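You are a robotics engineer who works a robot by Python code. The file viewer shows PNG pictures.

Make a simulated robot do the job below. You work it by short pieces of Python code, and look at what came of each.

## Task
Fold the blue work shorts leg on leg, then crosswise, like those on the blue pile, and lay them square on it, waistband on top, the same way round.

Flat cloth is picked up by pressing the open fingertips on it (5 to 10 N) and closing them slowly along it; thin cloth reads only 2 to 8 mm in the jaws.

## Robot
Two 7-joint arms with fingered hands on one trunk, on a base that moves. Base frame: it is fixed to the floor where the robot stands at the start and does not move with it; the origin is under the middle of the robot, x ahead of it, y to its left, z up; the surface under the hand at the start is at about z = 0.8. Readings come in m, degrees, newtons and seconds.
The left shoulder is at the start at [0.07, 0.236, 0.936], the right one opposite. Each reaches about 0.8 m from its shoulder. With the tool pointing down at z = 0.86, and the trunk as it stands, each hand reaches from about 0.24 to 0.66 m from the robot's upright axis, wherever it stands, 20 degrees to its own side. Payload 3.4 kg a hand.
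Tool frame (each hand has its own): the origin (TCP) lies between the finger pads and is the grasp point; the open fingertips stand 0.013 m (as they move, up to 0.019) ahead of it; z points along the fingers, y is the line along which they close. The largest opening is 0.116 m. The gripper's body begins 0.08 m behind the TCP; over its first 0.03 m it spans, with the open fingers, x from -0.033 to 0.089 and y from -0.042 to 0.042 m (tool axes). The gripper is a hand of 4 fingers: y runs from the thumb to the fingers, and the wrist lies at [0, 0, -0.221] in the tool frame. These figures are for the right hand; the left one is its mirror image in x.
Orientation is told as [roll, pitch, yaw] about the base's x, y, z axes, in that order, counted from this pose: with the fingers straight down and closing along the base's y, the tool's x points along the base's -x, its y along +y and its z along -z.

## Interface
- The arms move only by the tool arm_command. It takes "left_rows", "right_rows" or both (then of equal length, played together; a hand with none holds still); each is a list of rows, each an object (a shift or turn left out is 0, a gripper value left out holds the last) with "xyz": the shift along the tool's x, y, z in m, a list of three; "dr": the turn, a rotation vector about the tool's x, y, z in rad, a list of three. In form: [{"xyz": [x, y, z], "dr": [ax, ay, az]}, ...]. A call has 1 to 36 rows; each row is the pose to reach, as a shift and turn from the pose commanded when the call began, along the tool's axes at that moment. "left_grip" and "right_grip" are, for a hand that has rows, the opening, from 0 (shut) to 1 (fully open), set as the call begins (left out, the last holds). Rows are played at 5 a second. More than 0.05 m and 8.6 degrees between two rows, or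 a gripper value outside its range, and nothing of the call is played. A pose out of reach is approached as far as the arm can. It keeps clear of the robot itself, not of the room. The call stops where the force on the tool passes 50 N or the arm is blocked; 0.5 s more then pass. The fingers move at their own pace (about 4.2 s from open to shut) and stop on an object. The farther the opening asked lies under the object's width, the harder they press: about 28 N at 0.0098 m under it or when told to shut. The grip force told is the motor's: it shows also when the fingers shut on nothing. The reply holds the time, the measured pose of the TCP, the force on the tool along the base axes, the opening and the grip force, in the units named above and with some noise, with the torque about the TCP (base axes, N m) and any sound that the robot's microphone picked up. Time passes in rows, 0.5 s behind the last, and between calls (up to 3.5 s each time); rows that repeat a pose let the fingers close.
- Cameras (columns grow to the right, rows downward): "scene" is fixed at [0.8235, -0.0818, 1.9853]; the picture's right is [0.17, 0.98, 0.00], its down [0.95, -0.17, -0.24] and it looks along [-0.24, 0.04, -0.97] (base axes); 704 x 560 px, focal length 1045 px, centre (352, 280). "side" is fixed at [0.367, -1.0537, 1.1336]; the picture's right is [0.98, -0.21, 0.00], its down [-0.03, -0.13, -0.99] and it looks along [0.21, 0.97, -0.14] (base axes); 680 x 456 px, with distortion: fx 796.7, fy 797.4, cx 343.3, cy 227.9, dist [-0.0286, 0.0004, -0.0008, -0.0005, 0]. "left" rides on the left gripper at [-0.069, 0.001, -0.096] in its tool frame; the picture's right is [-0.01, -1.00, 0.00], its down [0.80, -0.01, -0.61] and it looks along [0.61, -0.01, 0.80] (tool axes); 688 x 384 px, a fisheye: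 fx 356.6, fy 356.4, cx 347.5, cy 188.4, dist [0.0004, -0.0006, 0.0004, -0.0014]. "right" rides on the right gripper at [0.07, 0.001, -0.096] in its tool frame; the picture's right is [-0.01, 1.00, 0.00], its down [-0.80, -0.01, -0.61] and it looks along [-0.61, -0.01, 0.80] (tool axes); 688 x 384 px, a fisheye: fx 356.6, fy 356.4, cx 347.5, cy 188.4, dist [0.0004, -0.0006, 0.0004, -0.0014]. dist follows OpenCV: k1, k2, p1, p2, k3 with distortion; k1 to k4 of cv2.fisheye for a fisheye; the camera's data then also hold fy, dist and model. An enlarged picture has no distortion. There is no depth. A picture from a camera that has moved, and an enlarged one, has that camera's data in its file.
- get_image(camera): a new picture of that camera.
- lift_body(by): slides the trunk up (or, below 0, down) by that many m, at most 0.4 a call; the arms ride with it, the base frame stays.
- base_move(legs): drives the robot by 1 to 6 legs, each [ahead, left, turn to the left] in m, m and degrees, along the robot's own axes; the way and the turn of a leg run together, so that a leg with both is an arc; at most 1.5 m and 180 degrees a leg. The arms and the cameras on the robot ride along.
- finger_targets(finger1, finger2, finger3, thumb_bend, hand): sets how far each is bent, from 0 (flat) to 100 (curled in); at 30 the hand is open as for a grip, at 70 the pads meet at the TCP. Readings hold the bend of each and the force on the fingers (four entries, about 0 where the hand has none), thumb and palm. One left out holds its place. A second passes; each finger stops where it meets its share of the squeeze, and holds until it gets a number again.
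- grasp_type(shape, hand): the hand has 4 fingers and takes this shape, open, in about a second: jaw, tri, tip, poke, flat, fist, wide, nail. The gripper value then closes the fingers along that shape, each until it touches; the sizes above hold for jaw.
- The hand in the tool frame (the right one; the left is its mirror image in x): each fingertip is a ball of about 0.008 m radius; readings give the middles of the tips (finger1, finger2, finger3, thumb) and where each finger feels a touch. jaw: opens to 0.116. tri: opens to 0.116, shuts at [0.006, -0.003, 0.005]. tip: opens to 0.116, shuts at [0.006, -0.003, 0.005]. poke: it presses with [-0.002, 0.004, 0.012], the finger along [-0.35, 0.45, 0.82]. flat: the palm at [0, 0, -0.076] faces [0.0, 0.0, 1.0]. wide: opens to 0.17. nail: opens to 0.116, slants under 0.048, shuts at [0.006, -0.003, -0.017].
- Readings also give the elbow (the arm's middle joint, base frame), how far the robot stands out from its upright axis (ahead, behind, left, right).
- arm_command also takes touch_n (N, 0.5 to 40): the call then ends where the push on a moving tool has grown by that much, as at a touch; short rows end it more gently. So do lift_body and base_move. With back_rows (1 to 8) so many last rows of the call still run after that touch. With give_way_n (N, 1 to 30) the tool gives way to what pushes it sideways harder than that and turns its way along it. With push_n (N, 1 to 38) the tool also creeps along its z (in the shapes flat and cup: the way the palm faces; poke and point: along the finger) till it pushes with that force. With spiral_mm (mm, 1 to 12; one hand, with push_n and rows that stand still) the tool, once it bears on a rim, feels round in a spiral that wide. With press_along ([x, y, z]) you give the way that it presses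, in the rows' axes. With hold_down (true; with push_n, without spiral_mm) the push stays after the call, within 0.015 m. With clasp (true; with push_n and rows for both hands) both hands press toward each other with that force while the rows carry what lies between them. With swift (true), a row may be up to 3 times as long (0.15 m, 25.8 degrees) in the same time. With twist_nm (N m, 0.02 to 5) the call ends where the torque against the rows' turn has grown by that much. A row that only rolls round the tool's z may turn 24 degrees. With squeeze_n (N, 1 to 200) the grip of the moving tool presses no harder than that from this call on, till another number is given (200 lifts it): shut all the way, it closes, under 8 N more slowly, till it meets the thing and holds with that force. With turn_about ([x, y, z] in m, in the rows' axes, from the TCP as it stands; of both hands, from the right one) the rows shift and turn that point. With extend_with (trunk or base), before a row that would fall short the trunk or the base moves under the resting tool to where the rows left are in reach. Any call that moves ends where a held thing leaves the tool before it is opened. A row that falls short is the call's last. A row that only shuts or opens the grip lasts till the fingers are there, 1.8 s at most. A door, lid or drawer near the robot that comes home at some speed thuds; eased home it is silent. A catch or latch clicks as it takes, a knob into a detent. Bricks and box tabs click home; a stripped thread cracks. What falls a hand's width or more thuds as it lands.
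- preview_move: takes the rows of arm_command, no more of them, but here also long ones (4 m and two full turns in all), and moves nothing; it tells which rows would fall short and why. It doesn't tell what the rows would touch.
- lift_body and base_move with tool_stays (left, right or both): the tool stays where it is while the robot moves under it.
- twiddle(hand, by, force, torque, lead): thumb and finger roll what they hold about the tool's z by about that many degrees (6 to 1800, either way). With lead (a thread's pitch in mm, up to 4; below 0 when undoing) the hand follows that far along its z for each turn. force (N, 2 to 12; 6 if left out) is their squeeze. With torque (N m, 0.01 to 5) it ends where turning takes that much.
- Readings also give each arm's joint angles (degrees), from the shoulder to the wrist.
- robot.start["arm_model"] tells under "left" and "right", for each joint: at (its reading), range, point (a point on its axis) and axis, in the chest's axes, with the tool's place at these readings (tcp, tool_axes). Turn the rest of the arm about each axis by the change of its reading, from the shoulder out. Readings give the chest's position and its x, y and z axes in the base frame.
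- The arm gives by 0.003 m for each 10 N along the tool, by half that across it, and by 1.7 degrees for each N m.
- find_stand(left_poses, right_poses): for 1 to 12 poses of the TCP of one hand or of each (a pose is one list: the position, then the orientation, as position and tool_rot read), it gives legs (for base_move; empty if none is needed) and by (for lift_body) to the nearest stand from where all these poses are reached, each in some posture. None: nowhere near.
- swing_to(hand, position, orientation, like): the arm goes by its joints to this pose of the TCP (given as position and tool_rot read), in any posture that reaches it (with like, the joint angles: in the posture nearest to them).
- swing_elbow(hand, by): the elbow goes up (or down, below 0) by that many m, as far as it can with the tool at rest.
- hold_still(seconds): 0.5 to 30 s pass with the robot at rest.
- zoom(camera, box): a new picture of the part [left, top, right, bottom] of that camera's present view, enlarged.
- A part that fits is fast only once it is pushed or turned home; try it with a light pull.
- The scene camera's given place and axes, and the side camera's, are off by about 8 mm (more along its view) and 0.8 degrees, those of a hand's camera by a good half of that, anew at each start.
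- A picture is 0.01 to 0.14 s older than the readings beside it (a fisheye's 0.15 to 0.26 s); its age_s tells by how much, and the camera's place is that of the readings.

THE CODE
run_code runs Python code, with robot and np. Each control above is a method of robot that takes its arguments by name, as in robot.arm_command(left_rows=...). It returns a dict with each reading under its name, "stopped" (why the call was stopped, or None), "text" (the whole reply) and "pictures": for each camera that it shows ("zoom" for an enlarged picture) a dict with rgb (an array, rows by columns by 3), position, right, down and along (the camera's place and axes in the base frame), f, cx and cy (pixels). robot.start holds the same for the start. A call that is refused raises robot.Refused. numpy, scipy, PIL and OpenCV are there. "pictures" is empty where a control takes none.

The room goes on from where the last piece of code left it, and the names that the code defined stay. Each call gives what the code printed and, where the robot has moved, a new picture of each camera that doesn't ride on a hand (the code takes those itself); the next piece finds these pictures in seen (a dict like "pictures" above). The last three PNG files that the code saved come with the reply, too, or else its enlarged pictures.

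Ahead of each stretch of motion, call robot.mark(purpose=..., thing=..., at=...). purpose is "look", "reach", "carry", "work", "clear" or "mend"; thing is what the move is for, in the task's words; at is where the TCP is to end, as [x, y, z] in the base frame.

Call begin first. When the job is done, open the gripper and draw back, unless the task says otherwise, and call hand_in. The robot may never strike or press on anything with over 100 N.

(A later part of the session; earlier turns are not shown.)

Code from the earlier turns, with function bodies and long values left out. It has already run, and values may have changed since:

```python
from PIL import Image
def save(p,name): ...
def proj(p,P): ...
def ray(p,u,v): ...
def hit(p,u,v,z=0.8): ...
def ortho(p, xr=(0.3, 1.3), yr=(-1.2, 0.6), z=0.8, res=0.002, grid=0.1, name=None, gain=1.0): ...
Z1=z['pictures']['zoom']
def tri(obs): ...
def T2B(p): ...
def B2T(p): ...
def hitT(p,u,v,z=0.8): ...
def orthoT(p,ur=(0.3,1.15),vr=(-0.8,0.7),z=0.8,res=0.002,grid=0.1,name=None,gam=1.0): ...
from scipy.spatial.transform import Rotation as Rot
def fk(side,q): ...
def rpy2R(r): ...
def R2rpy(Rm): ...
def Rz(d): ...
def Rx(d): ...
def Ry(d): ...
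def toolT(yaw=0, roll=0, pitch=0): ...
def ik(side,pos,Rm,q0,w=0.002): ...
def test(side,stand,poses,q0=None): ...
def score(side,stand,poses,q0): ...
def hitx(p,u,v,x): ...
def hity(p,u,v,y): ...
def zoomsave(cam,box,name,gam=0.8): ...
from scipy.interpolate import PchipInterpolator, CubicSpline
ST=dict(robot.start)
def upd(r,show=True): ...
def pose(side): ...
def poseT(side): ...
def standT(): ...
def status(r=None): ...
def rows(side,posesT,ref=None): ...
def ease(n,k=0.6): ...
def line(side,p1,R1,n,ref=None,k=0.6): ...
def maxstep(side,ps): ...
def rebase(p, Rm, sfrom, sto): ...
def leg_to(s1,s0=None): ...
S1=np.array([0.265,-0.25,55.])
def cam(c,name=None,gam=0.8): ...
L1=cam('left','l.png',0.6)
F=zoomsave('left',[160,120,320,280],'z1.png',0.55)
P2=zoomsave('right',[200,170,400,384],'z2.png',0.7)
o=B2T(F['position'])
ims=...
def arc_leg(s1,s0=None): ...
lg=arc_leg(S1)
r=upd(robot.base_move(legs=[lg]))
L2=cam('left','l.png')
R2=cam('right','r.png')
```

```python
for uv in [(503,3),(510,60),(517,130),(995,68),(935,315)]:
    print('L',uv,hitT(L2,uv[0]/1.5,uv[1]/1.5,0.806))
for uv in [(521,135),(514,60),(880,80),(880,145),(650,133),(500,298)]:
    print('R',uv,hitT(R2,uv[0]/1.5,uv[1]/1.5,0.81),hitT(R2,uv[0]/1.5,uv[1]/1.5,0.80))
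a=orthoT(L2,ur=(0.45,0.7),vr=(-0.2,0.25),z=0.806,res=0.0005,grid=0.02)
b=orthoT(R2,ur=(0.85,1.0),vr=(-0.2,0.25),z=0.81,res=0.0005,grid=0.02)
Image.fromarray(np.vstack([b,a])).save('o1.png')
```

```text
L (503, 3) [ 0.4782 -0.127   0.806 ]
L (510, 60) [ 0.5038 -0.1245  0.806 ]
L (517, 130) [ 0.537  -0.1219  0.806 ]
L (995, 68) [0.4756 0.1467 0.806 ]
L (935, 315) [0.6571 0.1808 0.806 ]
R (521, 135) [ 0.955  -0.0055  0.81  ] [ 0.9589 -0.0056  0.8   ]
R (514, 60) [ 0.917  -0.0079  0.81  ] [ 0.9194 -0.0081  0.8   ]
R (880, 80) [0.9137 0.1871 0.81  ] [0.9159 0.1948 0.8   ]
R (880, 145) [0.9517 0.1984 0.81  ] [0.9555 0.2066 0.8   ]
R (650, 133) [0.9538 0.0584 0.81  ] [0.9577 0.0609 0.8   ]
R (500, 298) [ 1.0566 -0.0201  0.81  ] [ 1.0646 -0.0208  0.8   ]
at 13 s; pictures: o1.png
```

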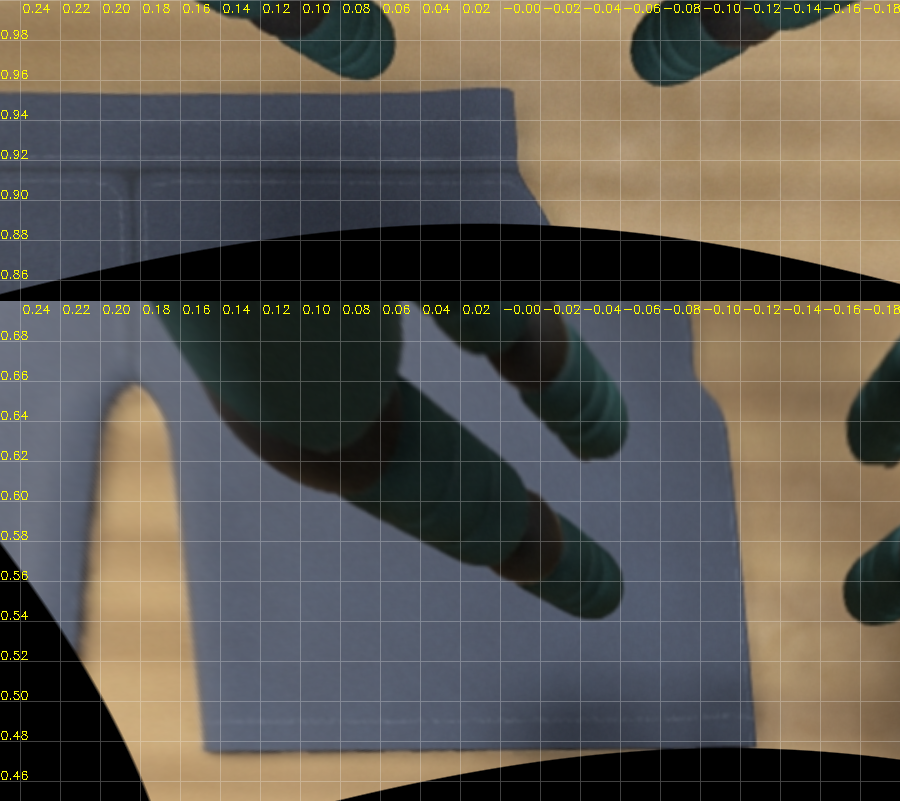

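```python
gl=np.array([0.510,-0.110,0.828]); gr=np.array([0.926,0.003,0.830])
PL=line('left',gl,toolT(yaw=180),7); PR=line('right',gr,toolT(),7)
pv=robot.preview_move(left_rows=rows('left',PL+[(gl-[0,0,0.017],toolT(yaw=180))]),right_rows=rows('right',PR+[(gr-[0,0,0.019],toolT())]))['text']; print(pv)
if pv.startswith('every'):
    r=upd(robot.arm_command(left_rows=rows('left',PL),right_rows=rows('right',PR),left_grip=0.33,right_grip=0.33))
    still=[{'xyz':[0,0,0]}]
    r=upd(robot.arm_command(left_rows=still*8,right_rows=still*8,push_n=7)); print(r['text'])
    L3=cam('left','l.png'); R3=cam('right','r.png')
```

```text
every row is in reach
left fingertips at the last pose, as now bent (base frame): [[0.436, -0.266, 0.806], [0.472, -0.276, 0.806], [0.489, -0.214, 0.806], [0.453, -0.203, 0.807]]
right fingertips at the last pose, as now bent (base frame): [[0.884, -0.205, 0.806], [0.921, -0.215, 0.806], [0.904, -0.276, 0.806], [0.867, -0.266, 0.806]]
t 14.5 stopped: None
left T [ 0.5095 -0.1102  0.8285] rpy [   0.    0. -180.] F [0.2, 0.1, 0.7] open 0.0387 grip 0.1 ff [0.0, 0.0, 0.0, 0.0, 0.1, 0.1] q [ 118  -17 -117  104  -68   52  142]
right T [0.9256 0.003  0.8299] rpy [-0.1 -0.2 -0.1] F [0.2, -0.6, 0.1] open 0.0369 grip 0.0 ff [0.0, 0.1, 0.0, 0.1, 0.1, 0.0] q [  97   40 -121   52  111  -73  -28]
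stand [ 0.2684 -0.2547 54.15  ] chest z 1.1211
t 16.7 stopped: None
left T [ 0.509  -0.1102  0.8151] rpy [ -0.4   0.  180. ] F [0.9, 0.7, 8.1] open 0.0378 grip 0.0 ff [0.1, 0.1, 0.0, 0.0, 0.1, 0.1] q [ 116  -19 -118  103  -69   51  143]
right T [0.9255 0.0029 0.8152] rpy [ 0.4 -0.3 -0.3] F [1.6, -0.7, 7.4] open 0.0378 grip 0.0 ff [0.0, 0.1, 0.0, 0.1, 0.0, 0.0] q [  95   40 -121   51  111  -71  -29]
stand [ 0.2684 -0.2547 54.15  ] chest z 1.1213
t: 16.7
left_position: [0.4621, -0.2402, 0.8151]
left_tool_rot: [-0.4, 0.0, 164.7]
left_ft_force: [0.9, 0.7, 8.1]
left_mean force: [0.03, 0.09, 2.05]
left_moment: [0.27, 0.08, -0.02]
left_opening: 0.0378
left_grasp_force: 0.0
left_shape: jaw
left_bend: [57.0, 57.0, 57.0, 57.0]
left_finger forces: [0.1, 0.1, 0.0, 0.0, 0.1, 0.1]
left_fingertips: [[-0.0194, 0.0266, 0.0047], [0.0194, 0.0266, 0.0053], [0.0194, -0.0272, 0.0055], [-0.0186, -0.0281, 0.0053]]
left_joint angles: [116.5, -18.6, -118.5, 103.0, -68.7, 51.0, 143.0]
left_elbow: [0.3439, -0.028, 1.221]
right_position: [0.8937, -0.2406, 0.8152]
right_tool_rot: [0.4, -0.3, -15.5]
right_ft_force: [1.6, -0.7, 7.4]
right_mean force: [0.6, -0.41, 2.19]
right_moment: [0.25, -0.1, -0.02]
right_opening: 0.0378
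right_grasp_force: 0.0
right_shape: jaw
right_bend: [57.0, 57.0, 57.0, 57.0]
right_finger forces: [0.0, 0.1, 0.0, 0.1, 0.0, 0.0]
right_fingertips: [[0.0187, 0.0273, 0.0032], [-0.0184, 0.0268, 0.0041], [-0.0191, -0.0268, 0.0053], [0.0183, -0.0272, 0.0041]]
right_joint angles: [94.6, 39.6, -120.7, 50.6, 111.1, -70.8, -28.9]
right_elbow: [0.667, -0.431, 1.125]
left joints allow a turn about the tool's z of: [310.0, -20.0]
right joints allow a turn about the tool's z of: [200.0, -140.0]
trunk travel left (down, up): [-0.628, 0.312]
robot x, y, heading: [0.192, -0.3163, 38.9]
stands out: [0.66, 0.26, 0.3, 0.46]
chest position: [0.1922, -0.3146, 1.1213]
chest axes: [[0.7756, 0.6312, -0.0016], [-0.6312, 0.7756, 0.0011], [0.0019, 0.0001, 1.0]]
at 17 s; pictures: scene, side, l.png, r.png
```

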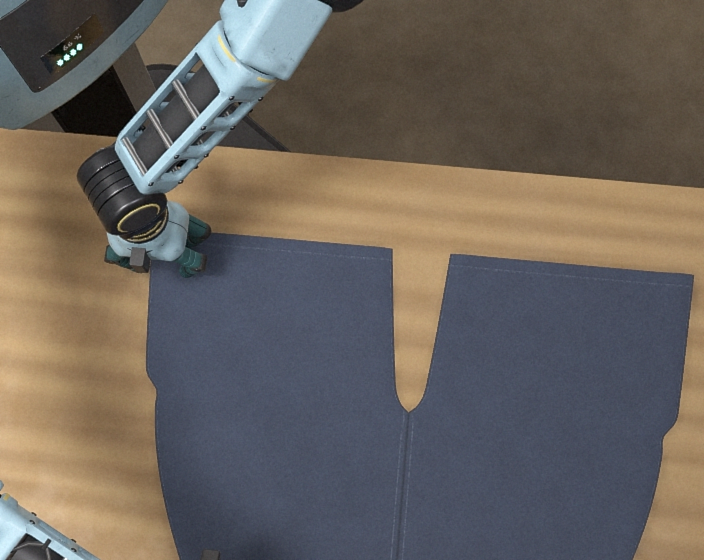

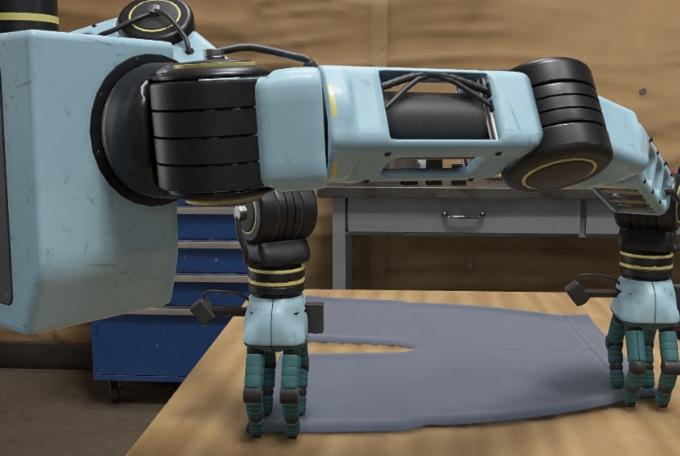

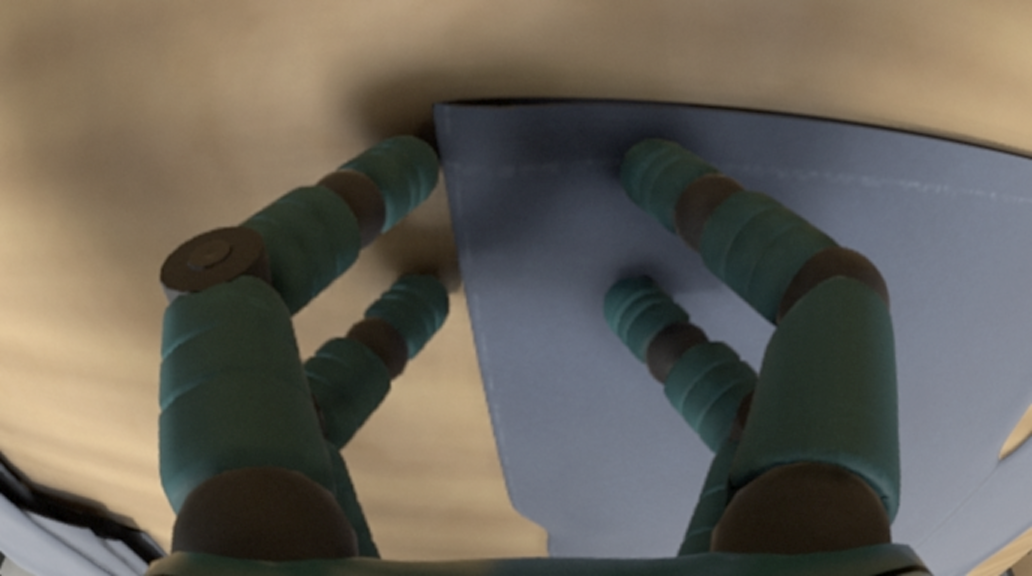

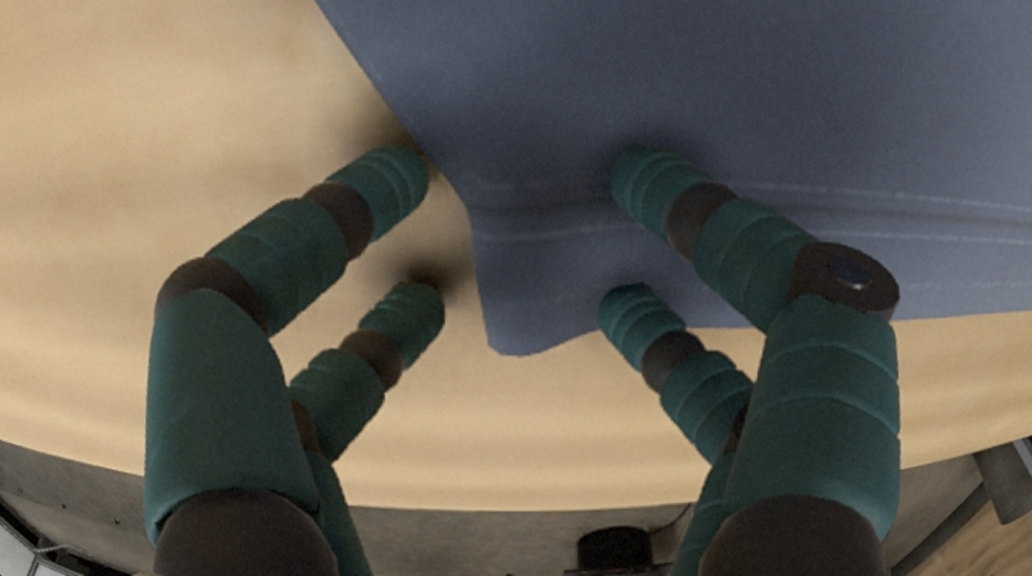

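```python
def shiftrows(side,dT_list):
    p0,R0_=poseT(side)
    return [{'xyz':[float(a) for a in R0_.T@np.asarray(d)]} for d in dT_list]
ds=[[0,0.016*min(1,(i+1)/7),0] for i in range(11)]
r=upd(robot.arm_command(left_rows=shiftrows('left',ds),right_rows=shiftrows('right',ds),left_grip=0,right_grip=0,push_n=7)); print(r['text'][:1400])
L3=cam('left','l.png'); R3=cam('right','r.png')
```

```text
t 19.1 stopped: None
left T [ 0.5089 -0.0948  0.817 ] rpy [   0.     0.3 -180. ] F [0.1, 0.8, 7.0] open 0.0019 grip 27.5 ff [0.0, 0.0, 0.0, 0.0, 0.1, 0.1] q [ 116  -16 -119  104  -69   50  141]
right T [0.9252 0.019  0.8163] rpy [ 0.2 -0.3 -0.1] F [-1.1, -1.3, 7.5] open 0.0 grip 27.6 ff [0.0, 0.1, 0.1, 0.0, 0.1, 0.1] q [  92   35 -119   44  112  -72  -31]
stand [ 0.2685 -0.2548 54.15  ] chest z 1.1211
t: 19.1
left_position: [0.466, -0.2253, 0.817]
left_tool_rot: [0.0, 0.3, 164.8]
left_ft_force: [0.1, 0.8, 7.0]
left_mean force: [-0.08, -0.07, 8.45]
left_moment: [0.02, -0.23, 0.01]
left_opening: 0.0019
left_grasp_force: 27.5
left_shape: jaw
left_bend: [72.0, 71.0, 69.0, 67.0]
left_finger forces: [0.0, 0.0, 0.0, 0.0, 0.1, 0.1]
left_fingertips: [[-0.0193, 0.0042, 0.0046], [0.0184, 0.0049, 0.0052], [0.0183, -0.0097, 0.0055], [-0.0179, -0.0111, 0.0052]]
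left_joint angles: [116.5, -15.9, -119.4, 103.9, -68.8, 50.5, 141.0]
left_elbow: [0.34, -0.016, 1.223]
right_position: [0.8976, -0.225, 0.8163]
right_tool_rot: [0.2, -0.3, -15.3]
right_ft_force: [-1.1, -1.3, 7.5]
right_mean force: [-0.58, -1.5, 8.21]
right_moment: [0.12, -0.06, -0.01]
right_opening: 0.0
right_grasp_force: 27.6
right_shape: jaw
right_bend: [69.0, 68.0, 71.0, 70.0]
right_finger forces: [0.0, 0.1, 0.1, 0.0, 0.1, 0.1]
right_fingertips: [[0.019, 0.0102, 0.0042], [-0.0193, 0.0106, 0.0051], [-0.0195, -0.0046, 0.0061], [0.0192, -0.0058, 0.0051]]
right_joint angles: [92.5, 35.0, -119.3, 43.5, 112.1, -72.5, -30.9]
right_elbow: [0.664, -0.409, 1.118]
left joints allow a turn about the tool's z of: [310.0, -30.0]
right joints allow a turn about the tool's z of: [210.0, -140.0]
trunk travel left (down, up): [-0.628, 0.312]
robot x, y, heading: [0.192, -0.3164, 38.9]
stands out: [0.66, 0.26, 0.3, 0.45]
chest position: [0.1915, -
at 19 s; pictures: scene, side, l.png, r.png
```

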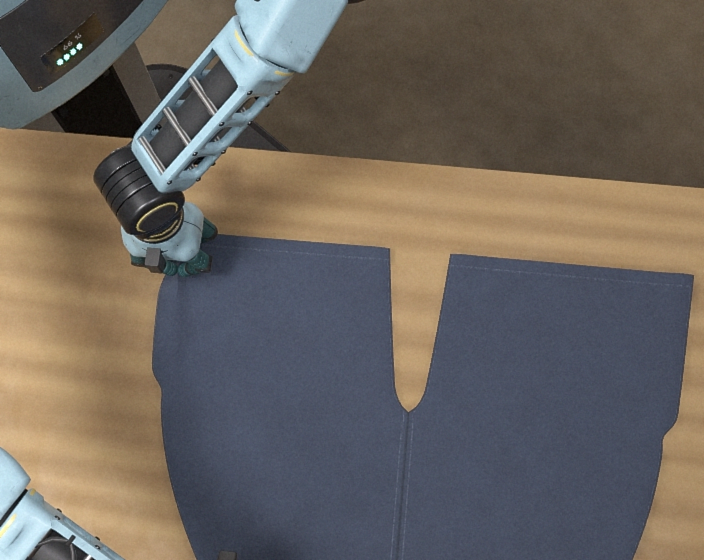

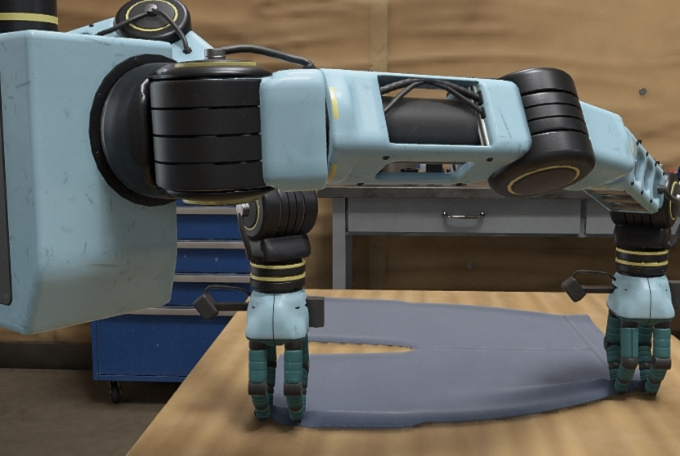

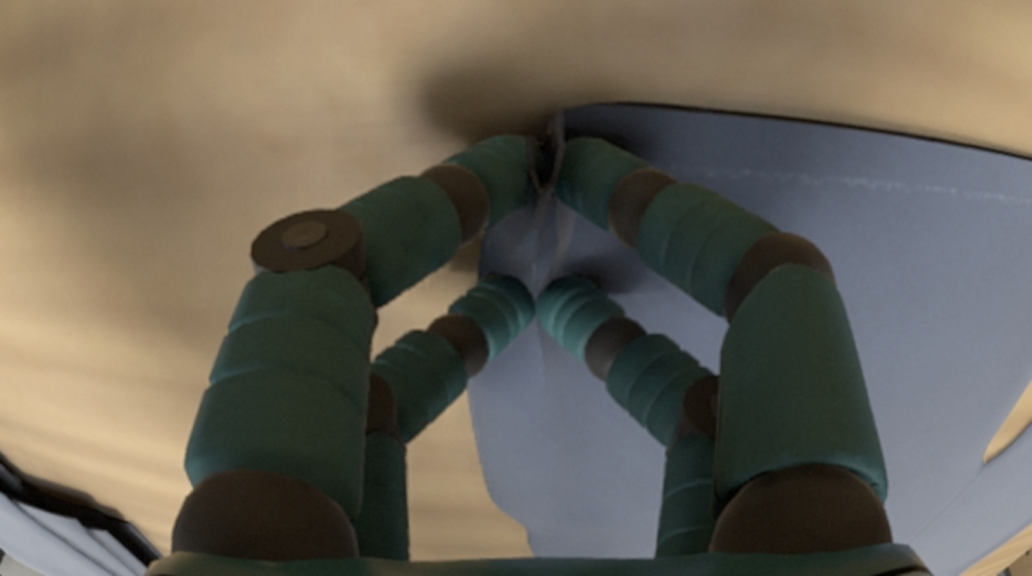

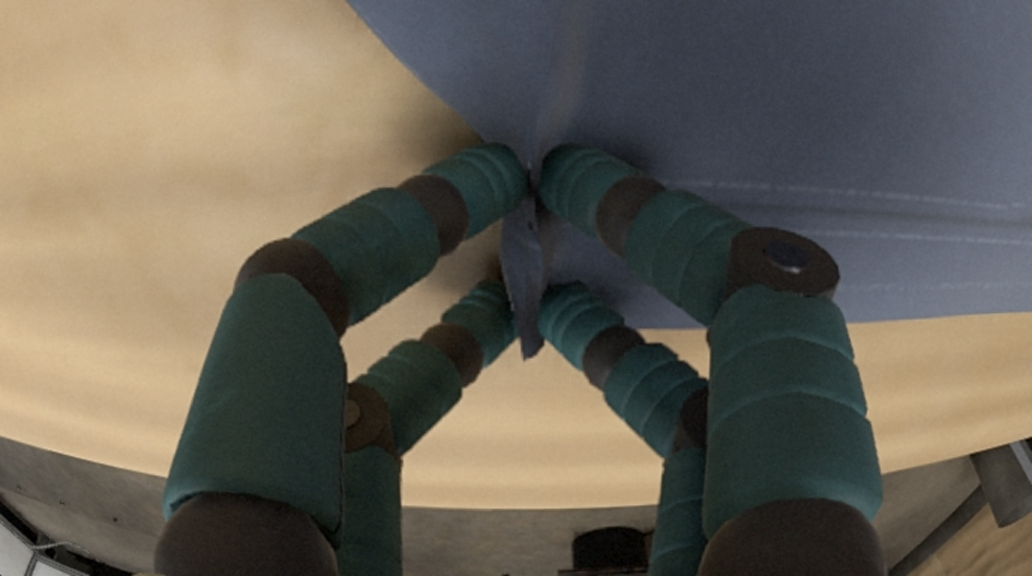

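```python
VC=0.189; Z0=0.817
def arcpath(side,end,R1,n,k=0.5,vc=VC,z0=Z0):
    p0,R0_=poseT(side); end=np.asarray(end,float)
    def pol(p): return np.hypot(vc-p[1],p[2]-z0),np.arctan2(p[2]-z0,vc-p[1])
    r0,a0=pol(p0); r1,a1=pol(end)
    if a1<-1: a1+=2*np.pi
    rv=Rot.from_matrix(R1@R0_.T).as_rotvec(); out=[]
    for s in ease(n,k):
        rr=r0+(r1-r0)*s; a=a0+(a1-a0)*s
        out.append((np.array([p0[0]+(end[0]-p0[0])*s,vc-rr*np.cos(a),z0+rr*np.sin(a)]),Rot.from_rotvec(rv*s).as_matrix()@R0_))
    return out
PL=arcpath('left',[0.513,0.09,Z0+0.215],toolT(yaw=180),14); PR=arcpath('right',[0.922,0.08,Z0+0.105],toolT(roll=10),14)
print([round(np.linalg.norm(a[0]-b[0]),3) for a,b in zip(PL,PR)],maxstep('left',PL))
pv=robot.preview_move(left_rows=rows('left',PL),right_rows=rows('right',PR))['text']; print(pv)
if pv.startswith('every'):
    robot.mark(purpose='work',thing='blue work shorts: fold the right leg on the left leg',at=[float(a) for a in T2B([0.51,0.47,0.835])])
    r=upd(robot.arm_command(left_rows=rows('left',PL),right_rows=rows('right',PR)))
    L3=cam('left','l.png'); R3=cam('right','r.png')
```

```text
[np.float64(0.431), np.float64(0.43), np.float64(0.429), np.float64(0.429), np.float64(0.428), np.float64(0.427), np.float64(0.426), np.float64(0.426), np.float64(0.425), np.float64(0.425), np.float64(0.424), np.float64(0.424), np.float64(0.424), np.float64(0.424)] (np.float64(0.0269), np.float64(0.03))
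every row is in reach
left fingertips at the last pose, as now bent (base frame): [[0.501, -0.047, 1.024], [0.537, -0.058, 1.024], [0.541, -0.043, 1.024], [0.506, -0.032, 1.024]]
right fingertips at the last pose, as now bent (base frame): [[0.896, -0.15, 0.917], [0.932, -0.159, 0.916], [0.928, -0.174, 0.912], [0.891, -0.165, 0.913]]
t 22.5 stopped: None
left T [0.5146 0.0906 1.0295] rpy [1.0e-01 1.0e-01 1.8e+02] F [0.2, -1.3, -0.2] open 0.0019 grip 28.6 ff [0.0, 0.1, 0.1, 0.0, 0.0, 0.0] q [ 126   14 -108   92  -55   83  106]
right T [0.9227 0.0807 0.9189] rpy [9.8 0.  0.2] F [-0.2, -0.3, -1.4] open 0.0 grip 28.7 ff [0.0, 0.0, 0.0, 0.1, 0.1, 0.0] q [  99   32 -111   38  113  -78  -32]
stand [ 0.2684 -0.2547 54.15  ] chest z 1.1212
at 24 s; pictures: scene, side, l.png, r.png
```

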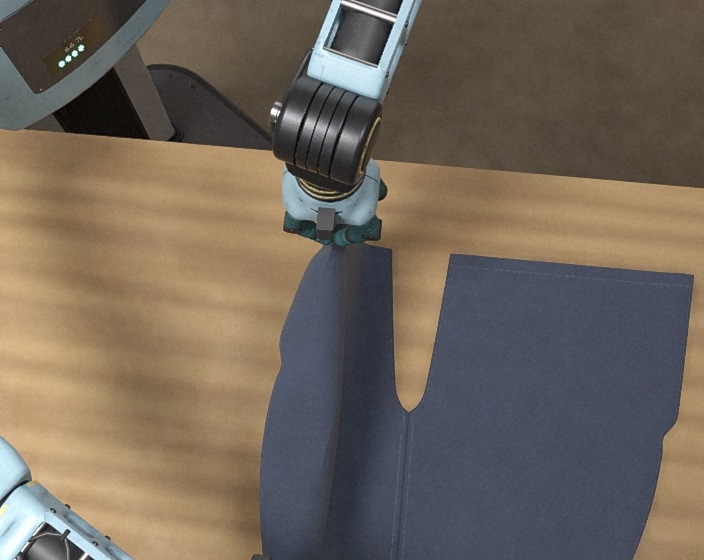

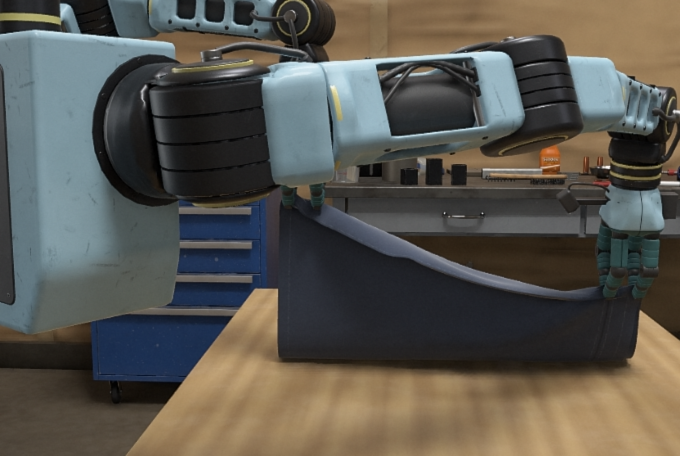

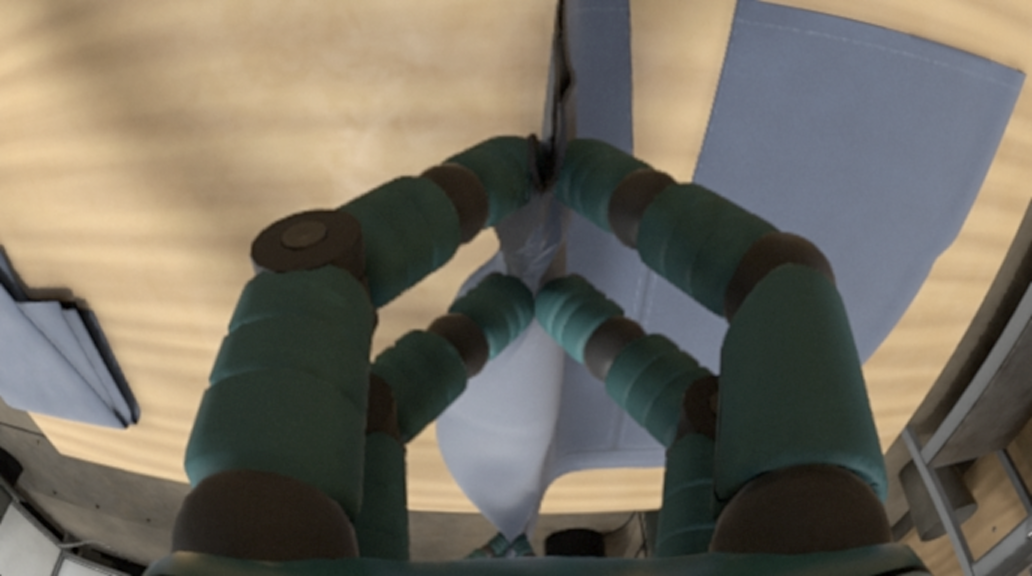

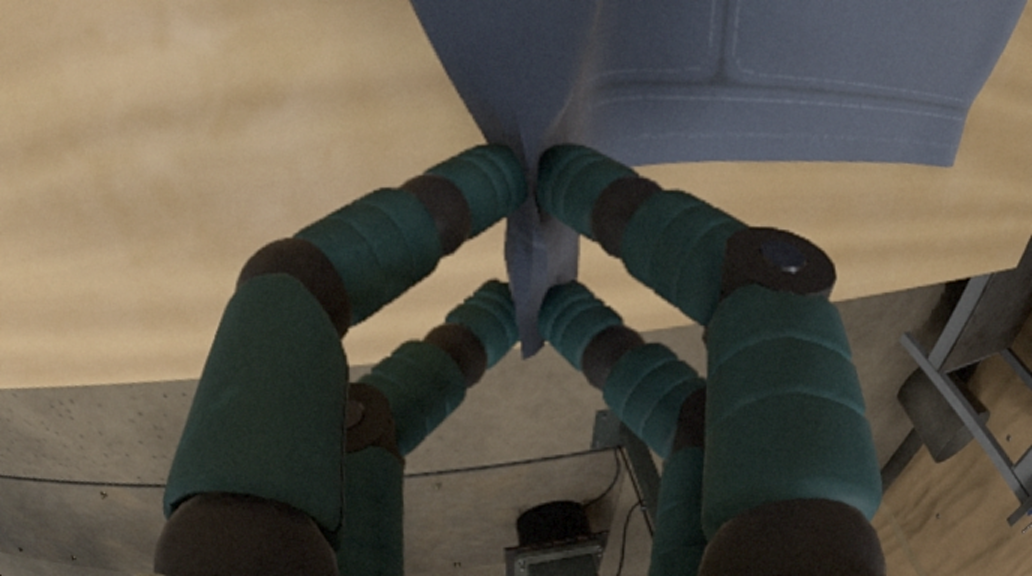

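```python
s=standT()
dx,dy,_=leg_to([0.267,s[1]+0.215,s[2]])
r=upd(robot.base_move(legs=[[float(dx),float(dy),0]]))
s=standT()
for v0 in (0.14,0.165,0.19):
    st=(0.267,v0,s[2],1.121)
    print(v0,score('left',st,[poseT('left')],np.array(ST['left_joint angles'])),score('right',st,[((0.925,0.352,0.84),toolT(roll=-30,pitch=-5))],np.array(ST['right_joint angles'])))
L3=cam('left','l.png'); R3=cam('right','r.png')
```

```text
t 26.3 stopped: None
left T [0.5095 0.3055 1.0291] rpy [ 1.000e-01 -5.000e-01 -1.799e+02] F [0.4, -0.2, -0.4] open 0.0019 grip 28.5 ff [0.1, 0.0, 0.0, 0.0, 0.0, 0.0] q [ 126   14 -108   91  -55   83  105]
right T [0.9177 0.2957 0.9188] rpy [9.8 0.2 0.2] F [-0.4, -0.3, -0.7] open 0.0 grip 28.4 ff [0.0, 0.1, 0.0, 0.0, 0.0, 0.0] q [  99   32 -111   38  113  -78  -32]
stand [ 2.612e-01 -3.900e-02  5.425e+01] chest z 1.1211
0.14 (np.float64(1.2158457293586491e-07), np.float64(21.03612959400922), [array([133.,  -2., -98.,  99., -47.,  77., 128.])]) (np.float64(0.003803782201505071), np.float64(-0.31232199572831654), [array([  84.,   15., -119.,   12.,   96.,  -98.,  -38.])])
0.165 (np.float64(1.33972840055557e-07), np.float64(17.87069418692008), [array([134.,  -5., -97.,  99., -46.,  76., 131.])]) (np.float64(1.0701713863707498e-07), np.float64(19.867299895776227), [array([  92.,   27., -126.,   36.,  102.,  -95.,  -29.])])
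0.19 (np.float64(5.471961955028401e-07), np.float64(14.743408873541677), [array([133.,  -8., -93.,  97., -48.,  77., 135.])]) (np.float64(1.6297673232832754e-07), np.float64(18.902615857665666), [array([  96.,   34., -128.,   48.,  100.,  -93.,  -25.])])
at 27 s; pictures: scene, side, l.png, r.png
```

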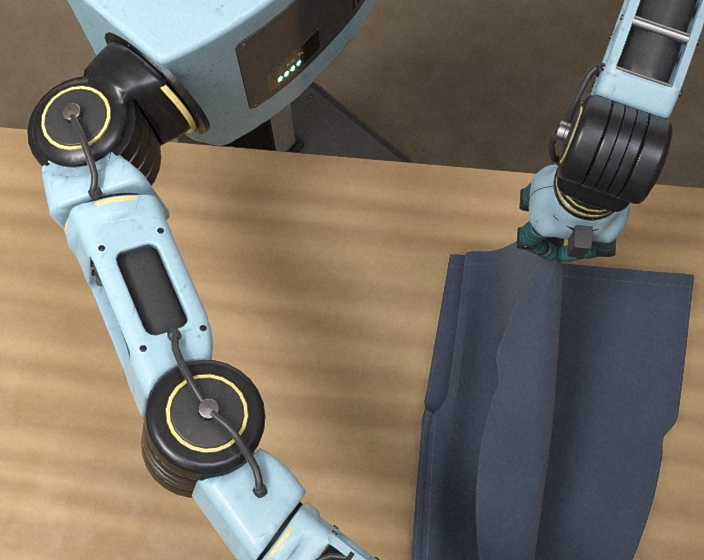

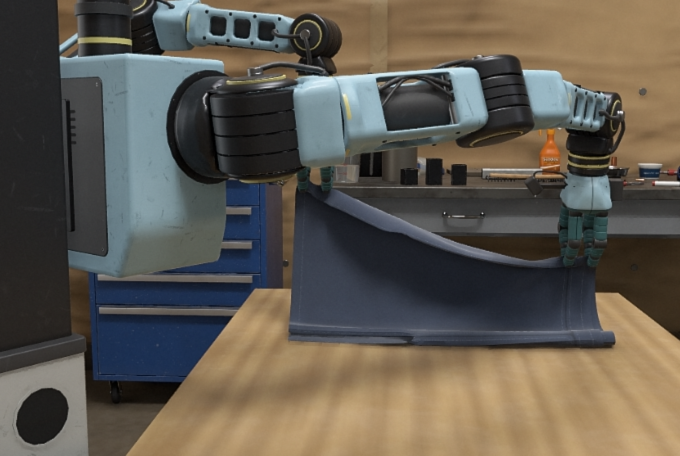

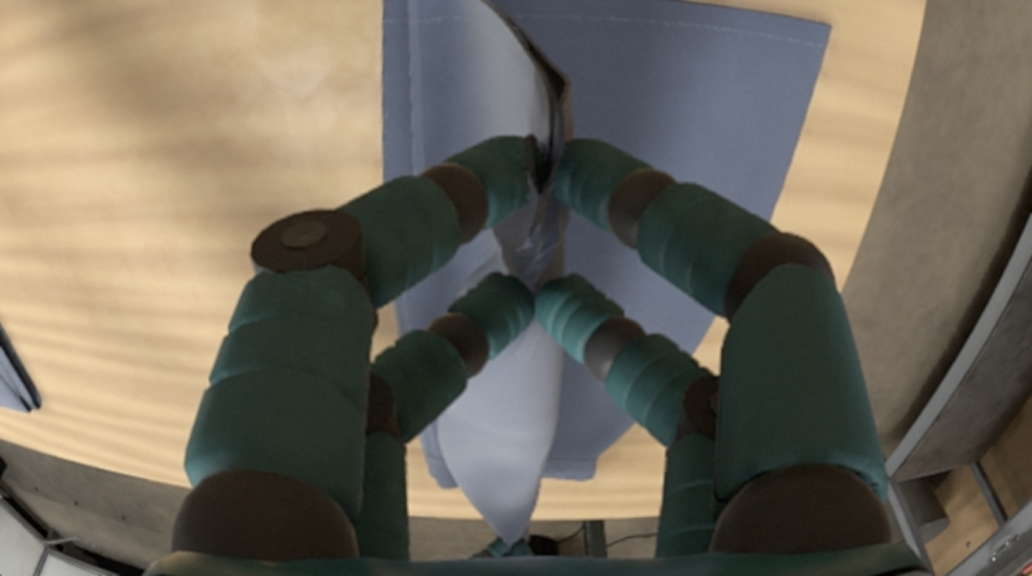

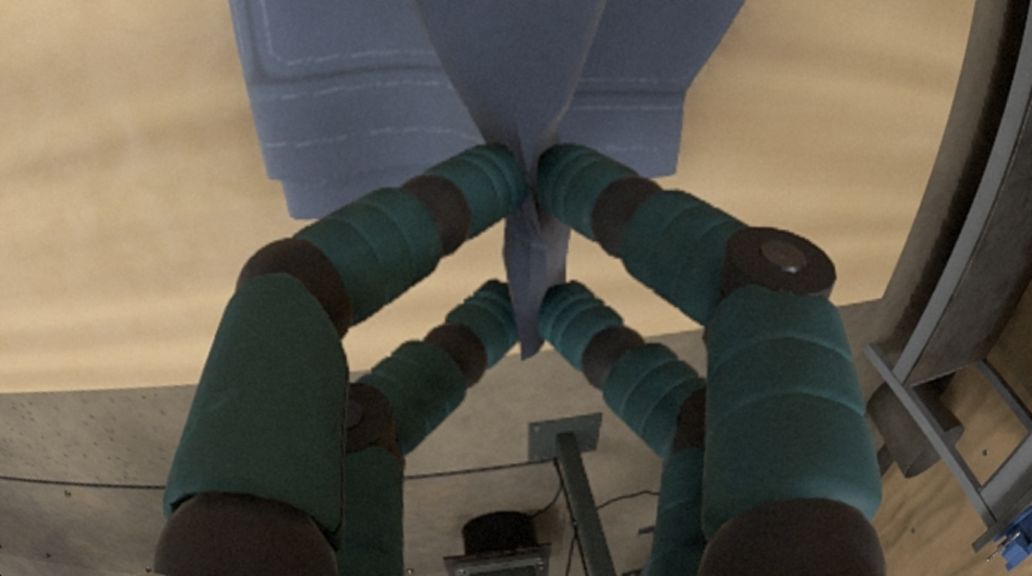

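```python
s=standT()
dx,dy,_=leg_to([0.267,0.19,s[2]])
r=upd(robot.base_move(legs=[[float(dx),float(dy),0]],tool_stays='both'))
S=cam('scene'); L4=cam('left'); R4=cam('right')
orthoT(S,ur=(0.4,0.9),vr=(0.1,0.6),z=0.812,name='o1.png',res=0.0007,grid=0.05,gam=0.7)
a=orthoT(R4,ur=(0.85,1.0),vr=(0.1,0.5),z=0.812,res=0.0005,grid=0.02,gam=0.7)
b=orthoT(L4,ur=(0.45,0.75),vr=(0.15,0.55),z=0.812,res=0.0005,grid=0.02,gam=0.7)
Image.fromarray(np.vstack([a[:,:800],b[:,:800]])).save('o2.png')
zoomsave('side',[400,240,640,400],'z1.png',0.7)
```

```text
t 32.1 stopped: None
left T [0.5103 0.3067 1.0294] rpy [ 1.000e-01 -5.000e-01 -1.799e+02] F [0.3, -0.1, 0.4] open 0.0019 grip 28.0 ff [0.0, 0.1, 0.0, 0.0, 0.0, 0.0] q [135  -8 -94  98 -46  76 134]
right T [0.9175 0.2967 0.9185] rpy [9.9 0.1 0.3] F [-0.1, 0.0, -0.5] open 0.0 grip 27.9 ff [0.0, 0.0, 0.0, 0.0, 0.1, 0.1] q [ 114   84 -113   92   97  -82  -28]
stand [ 0.2651  0.1884 54.45  ] chest z 1.1204
at 32 s; pictures: scene, side, o1.png, o2.png, z1.png
```

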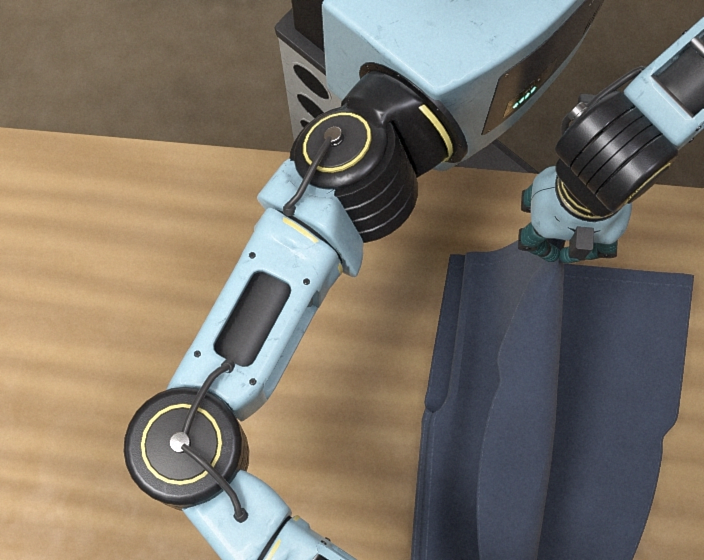

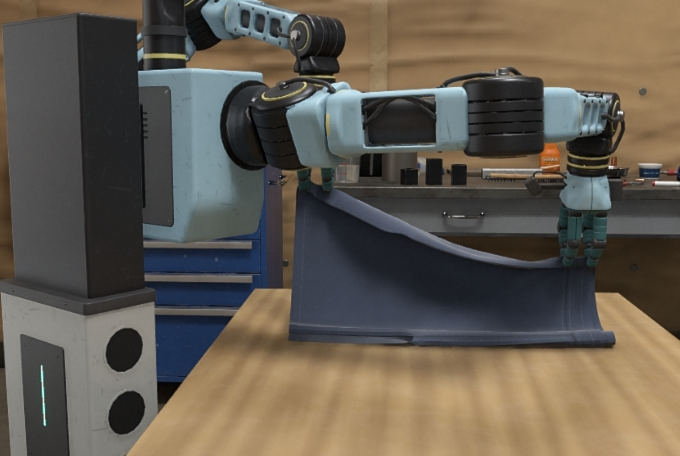

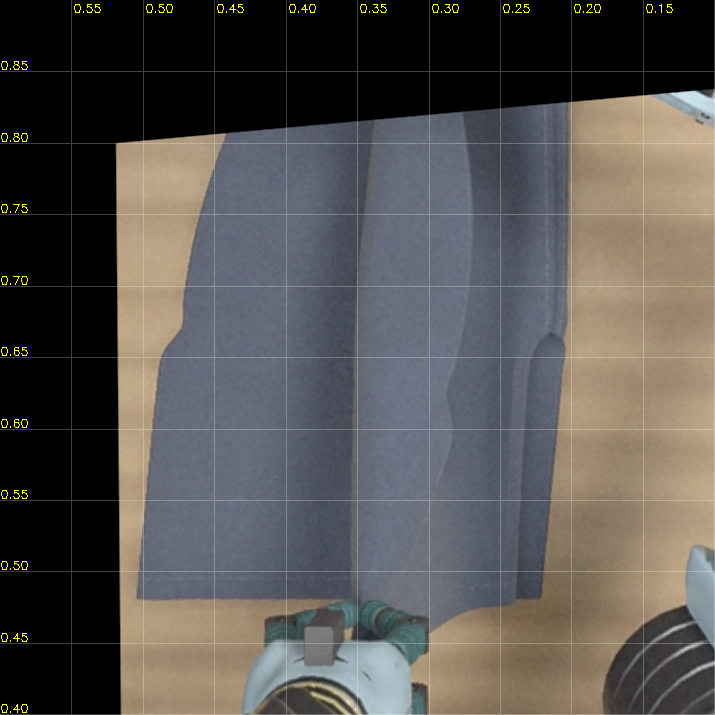

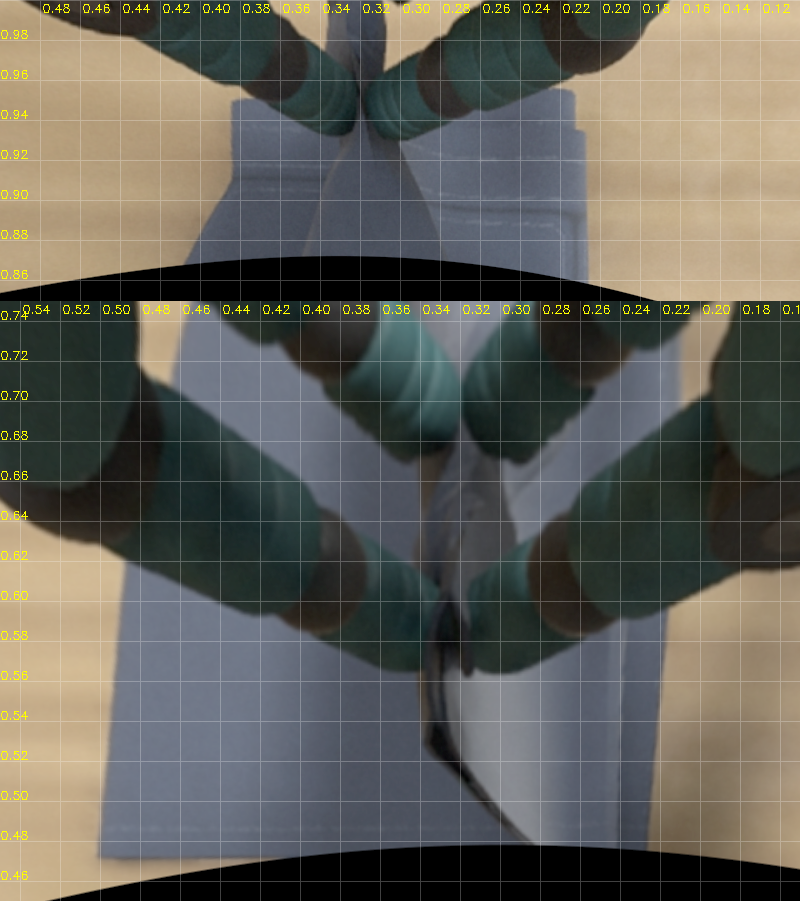

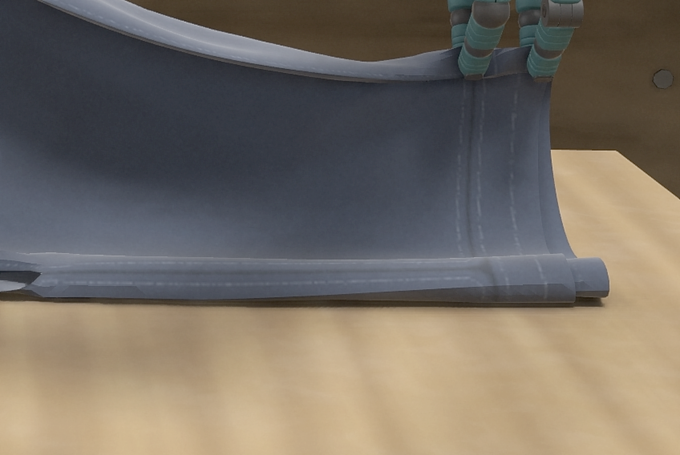

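```python
def spline(side,wps,ns,ref=None):
    # wps: list of (pos, R); ns: rows to each
    p0,R0_=poseT(side) if ref is None else ref
    t=np.r_[0,np.cumsum(ns)]
    P=np.array([p0]+[np.asarray(w[0],float) for w in wps])
    RV=np.array([np.zeros(3)]+[Rot.from_matrix(w[1]@R0_.T).as_rotvec() for w in wps])
    fp=PchipInterpolator(t,P); fr=PchipInterpolator(t,RV)
    return [(fp(i),Rot.from_rotvec(fr(i)).as_matrix()@R0_) for i in range(1,int(t[-1])+1)]
def go(PL=None,PR=None,**kw):
    a={}
    if PL is not None: a['left_rows']=rows('left',PL); print('L step',maxstep('left',PL))
    if PR is not None: a['right_rows']=rows('right',PR); print('R step',maxstep('right',PR))
    pv=robot.preview_move(**a)['text']
    if not pv.startswith('every'):
        print('NOT PLAYED:',pv); return None
    return upd(robot.arm_command(**a,**kw))
PL=spline('left',[([0.512,0.215,Z0+0.252],toolT(yaw=180,roll=-12)),([0.511,0.29,Z0+0.19],toolT(yaw=180,roll=-18))],[7,7])
PR=spline('right',[([0.922,0.213,Z0+0.142],toolT(roll=-5)),([0.924,0.255,Z0+0.108],toolT(roll=-12))],[7,7])
r=go(PL,PR)
S=cam('scene'); L4=cam('left'); R4=cam('right')
orthoT(S,ur=(0.4,0.9),vr=(0.1,0.6),z=0.812,name='o1.png',res=0.0007,grid=0.05,gam=0.7)
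orthoT(R4,ur=(0.85,1.0),vr=(0.1,0.5),z=0.812,res=0.0005,grid=0.02,gam=0.7,name='o2.png')
zoomsave('side',[400,240,640,400],'z1.png',0.7)
```

```text
L step (np.float64(0.0262), np.float64(2.08))
R step (np.float64(0.0226), np.float64(2.64))
NOT PLAYED: left hand would fall short: row 5, 6, 7, 8, 9 (row 5: the arm would meet the robot's body; short by 0.012 m and 2.0 degrees; another posture of the arm reaches the last pose; with extend_with the robot looks for a place from which the rows are in reach)
left fingertips at the last pose, as now bent (base frame): [[0.549, 0.145, 1.003], [0.586, 0.134, 1.004], [0.589, 0.148, 0.999], [0.554, 0.159, 0.998]]
right fingertips at the last pose, as now bent (base frame): [[0.942, 0.017, 0.919], [0.979, 0.007, 0.918], [0.975, -0.008, 0.92], [0.938, 0.001, 0.921]]
at 32 s; pictures: scene, side, o1.png, o2.png, z1.png
```

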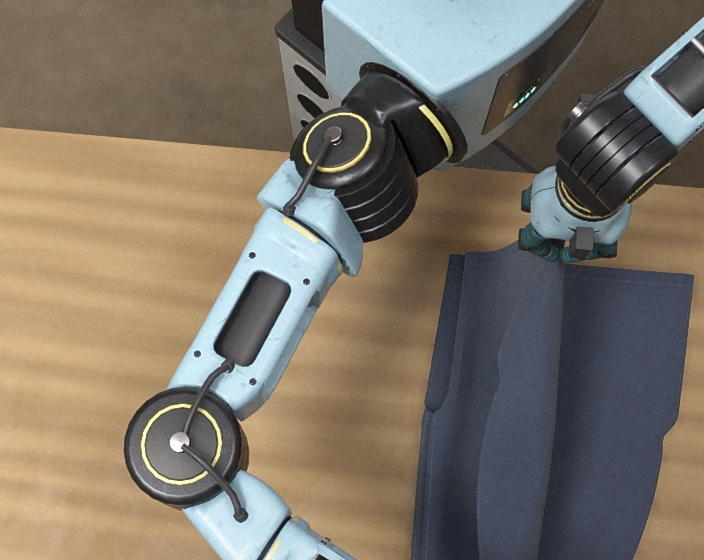

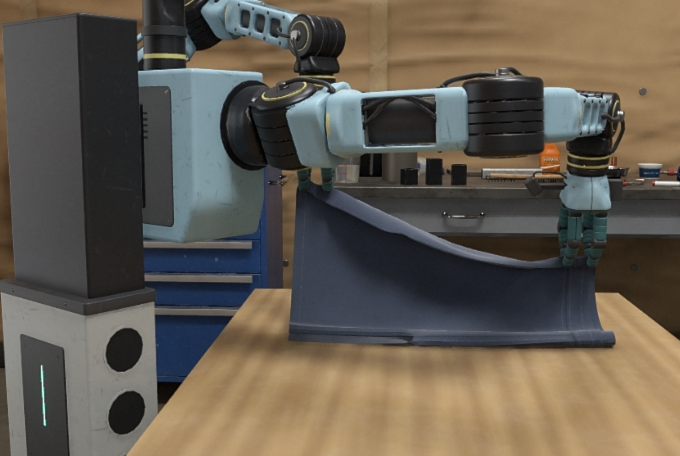

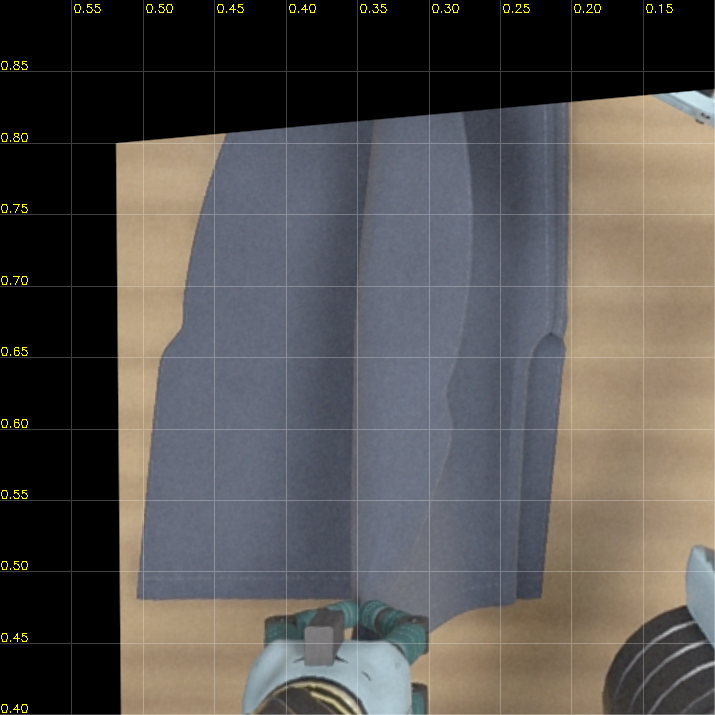

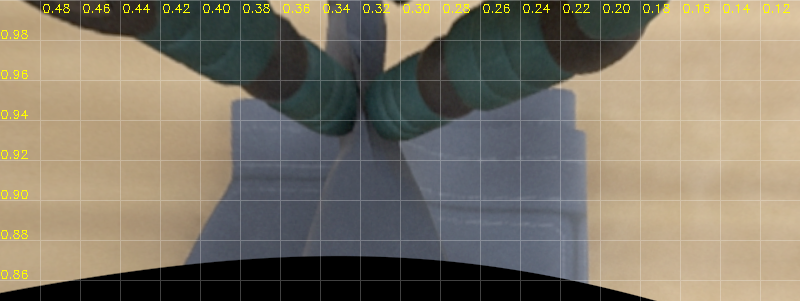

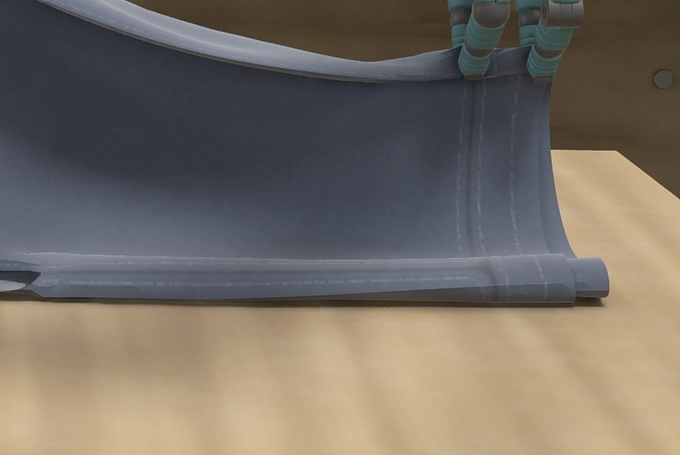

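```python
best=None
for vv,ro,pi_,uu in [(0.222,-28,0,0.514),(0.222,-28,6,0.516),(0.23,-30,6,0.518),(0.24,-30,6,0.52)]:
    PL=spline('left',[([uu,vv,Z0+0.252],toolT(yaw=180,roll=ro,pitch=pi_)),([0.512,0.295,Z0+0.185],toolT(yaw=180,roll=-30))],[7,7])
    pv=robot.preview_move(left_rows=rows('left',PL))['text']; print(vv,ro,pi_,pv[:160])
    if pv.startswith('every'): best=PL; break
if best:
    r=go(best,PR)
    S=cam('scene'); L4=cam('left'); R4=cam('right')
    orthoT(S,ur=(0.4,0.9),vr=(0.1,0.6),z=0.812,name='o1.png',res=0.0007,grid=0.05,gam=0.7)
    orthoT(R4,ur=(0.85,1.0),vr=(0.1,0.5),z=0.812,res=0.0005,grid=0.02,gam=0.7,name='o2.png')
    zoomsave('side',[400,240,640,400],'z1.png',0.7)
```

```text
0.222 -28 0 every row is in reach
left fingertips at the last pose, as now bent (base frame): [[0.551, 0.149, 1.0], [0.588, 0.138, 1.0], [0.591, 0.151, 0.993], [0.556, 0.16
L step (np.float64(0.0258), np.float64(5.77))
R step (np.float64(0.0226), np.float64(2.64))
t 35.5 stopped: None
left T [0.5116 0.2941 1.0022] rpy [  29.9    0.2 -180. ] F [-0.2, -1.7, -0.9] open 0.0022 grip 28.2 ff [0.0, 0.1, 0.0, 0.0, 0.0, 0.1] q [114   5 -96 104 -42  62 124]
right T [0.9239 0.2541 0.9252] rpy [-11.8  -0.1  -0.2] F [-0.6, -0.3, -0.5] open 0.0 grip 28.9 ff [0.0, 0.0, 0.1, 0.0, 0.1, 0.0] q [ 110   75 -111   86   90 -100  -26]
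stand [ 0.2651  0.1884 54.45  ] chest z 1.1204
at 36 s; pictures: scene, side, o1.png, o2.png, z1.png
```

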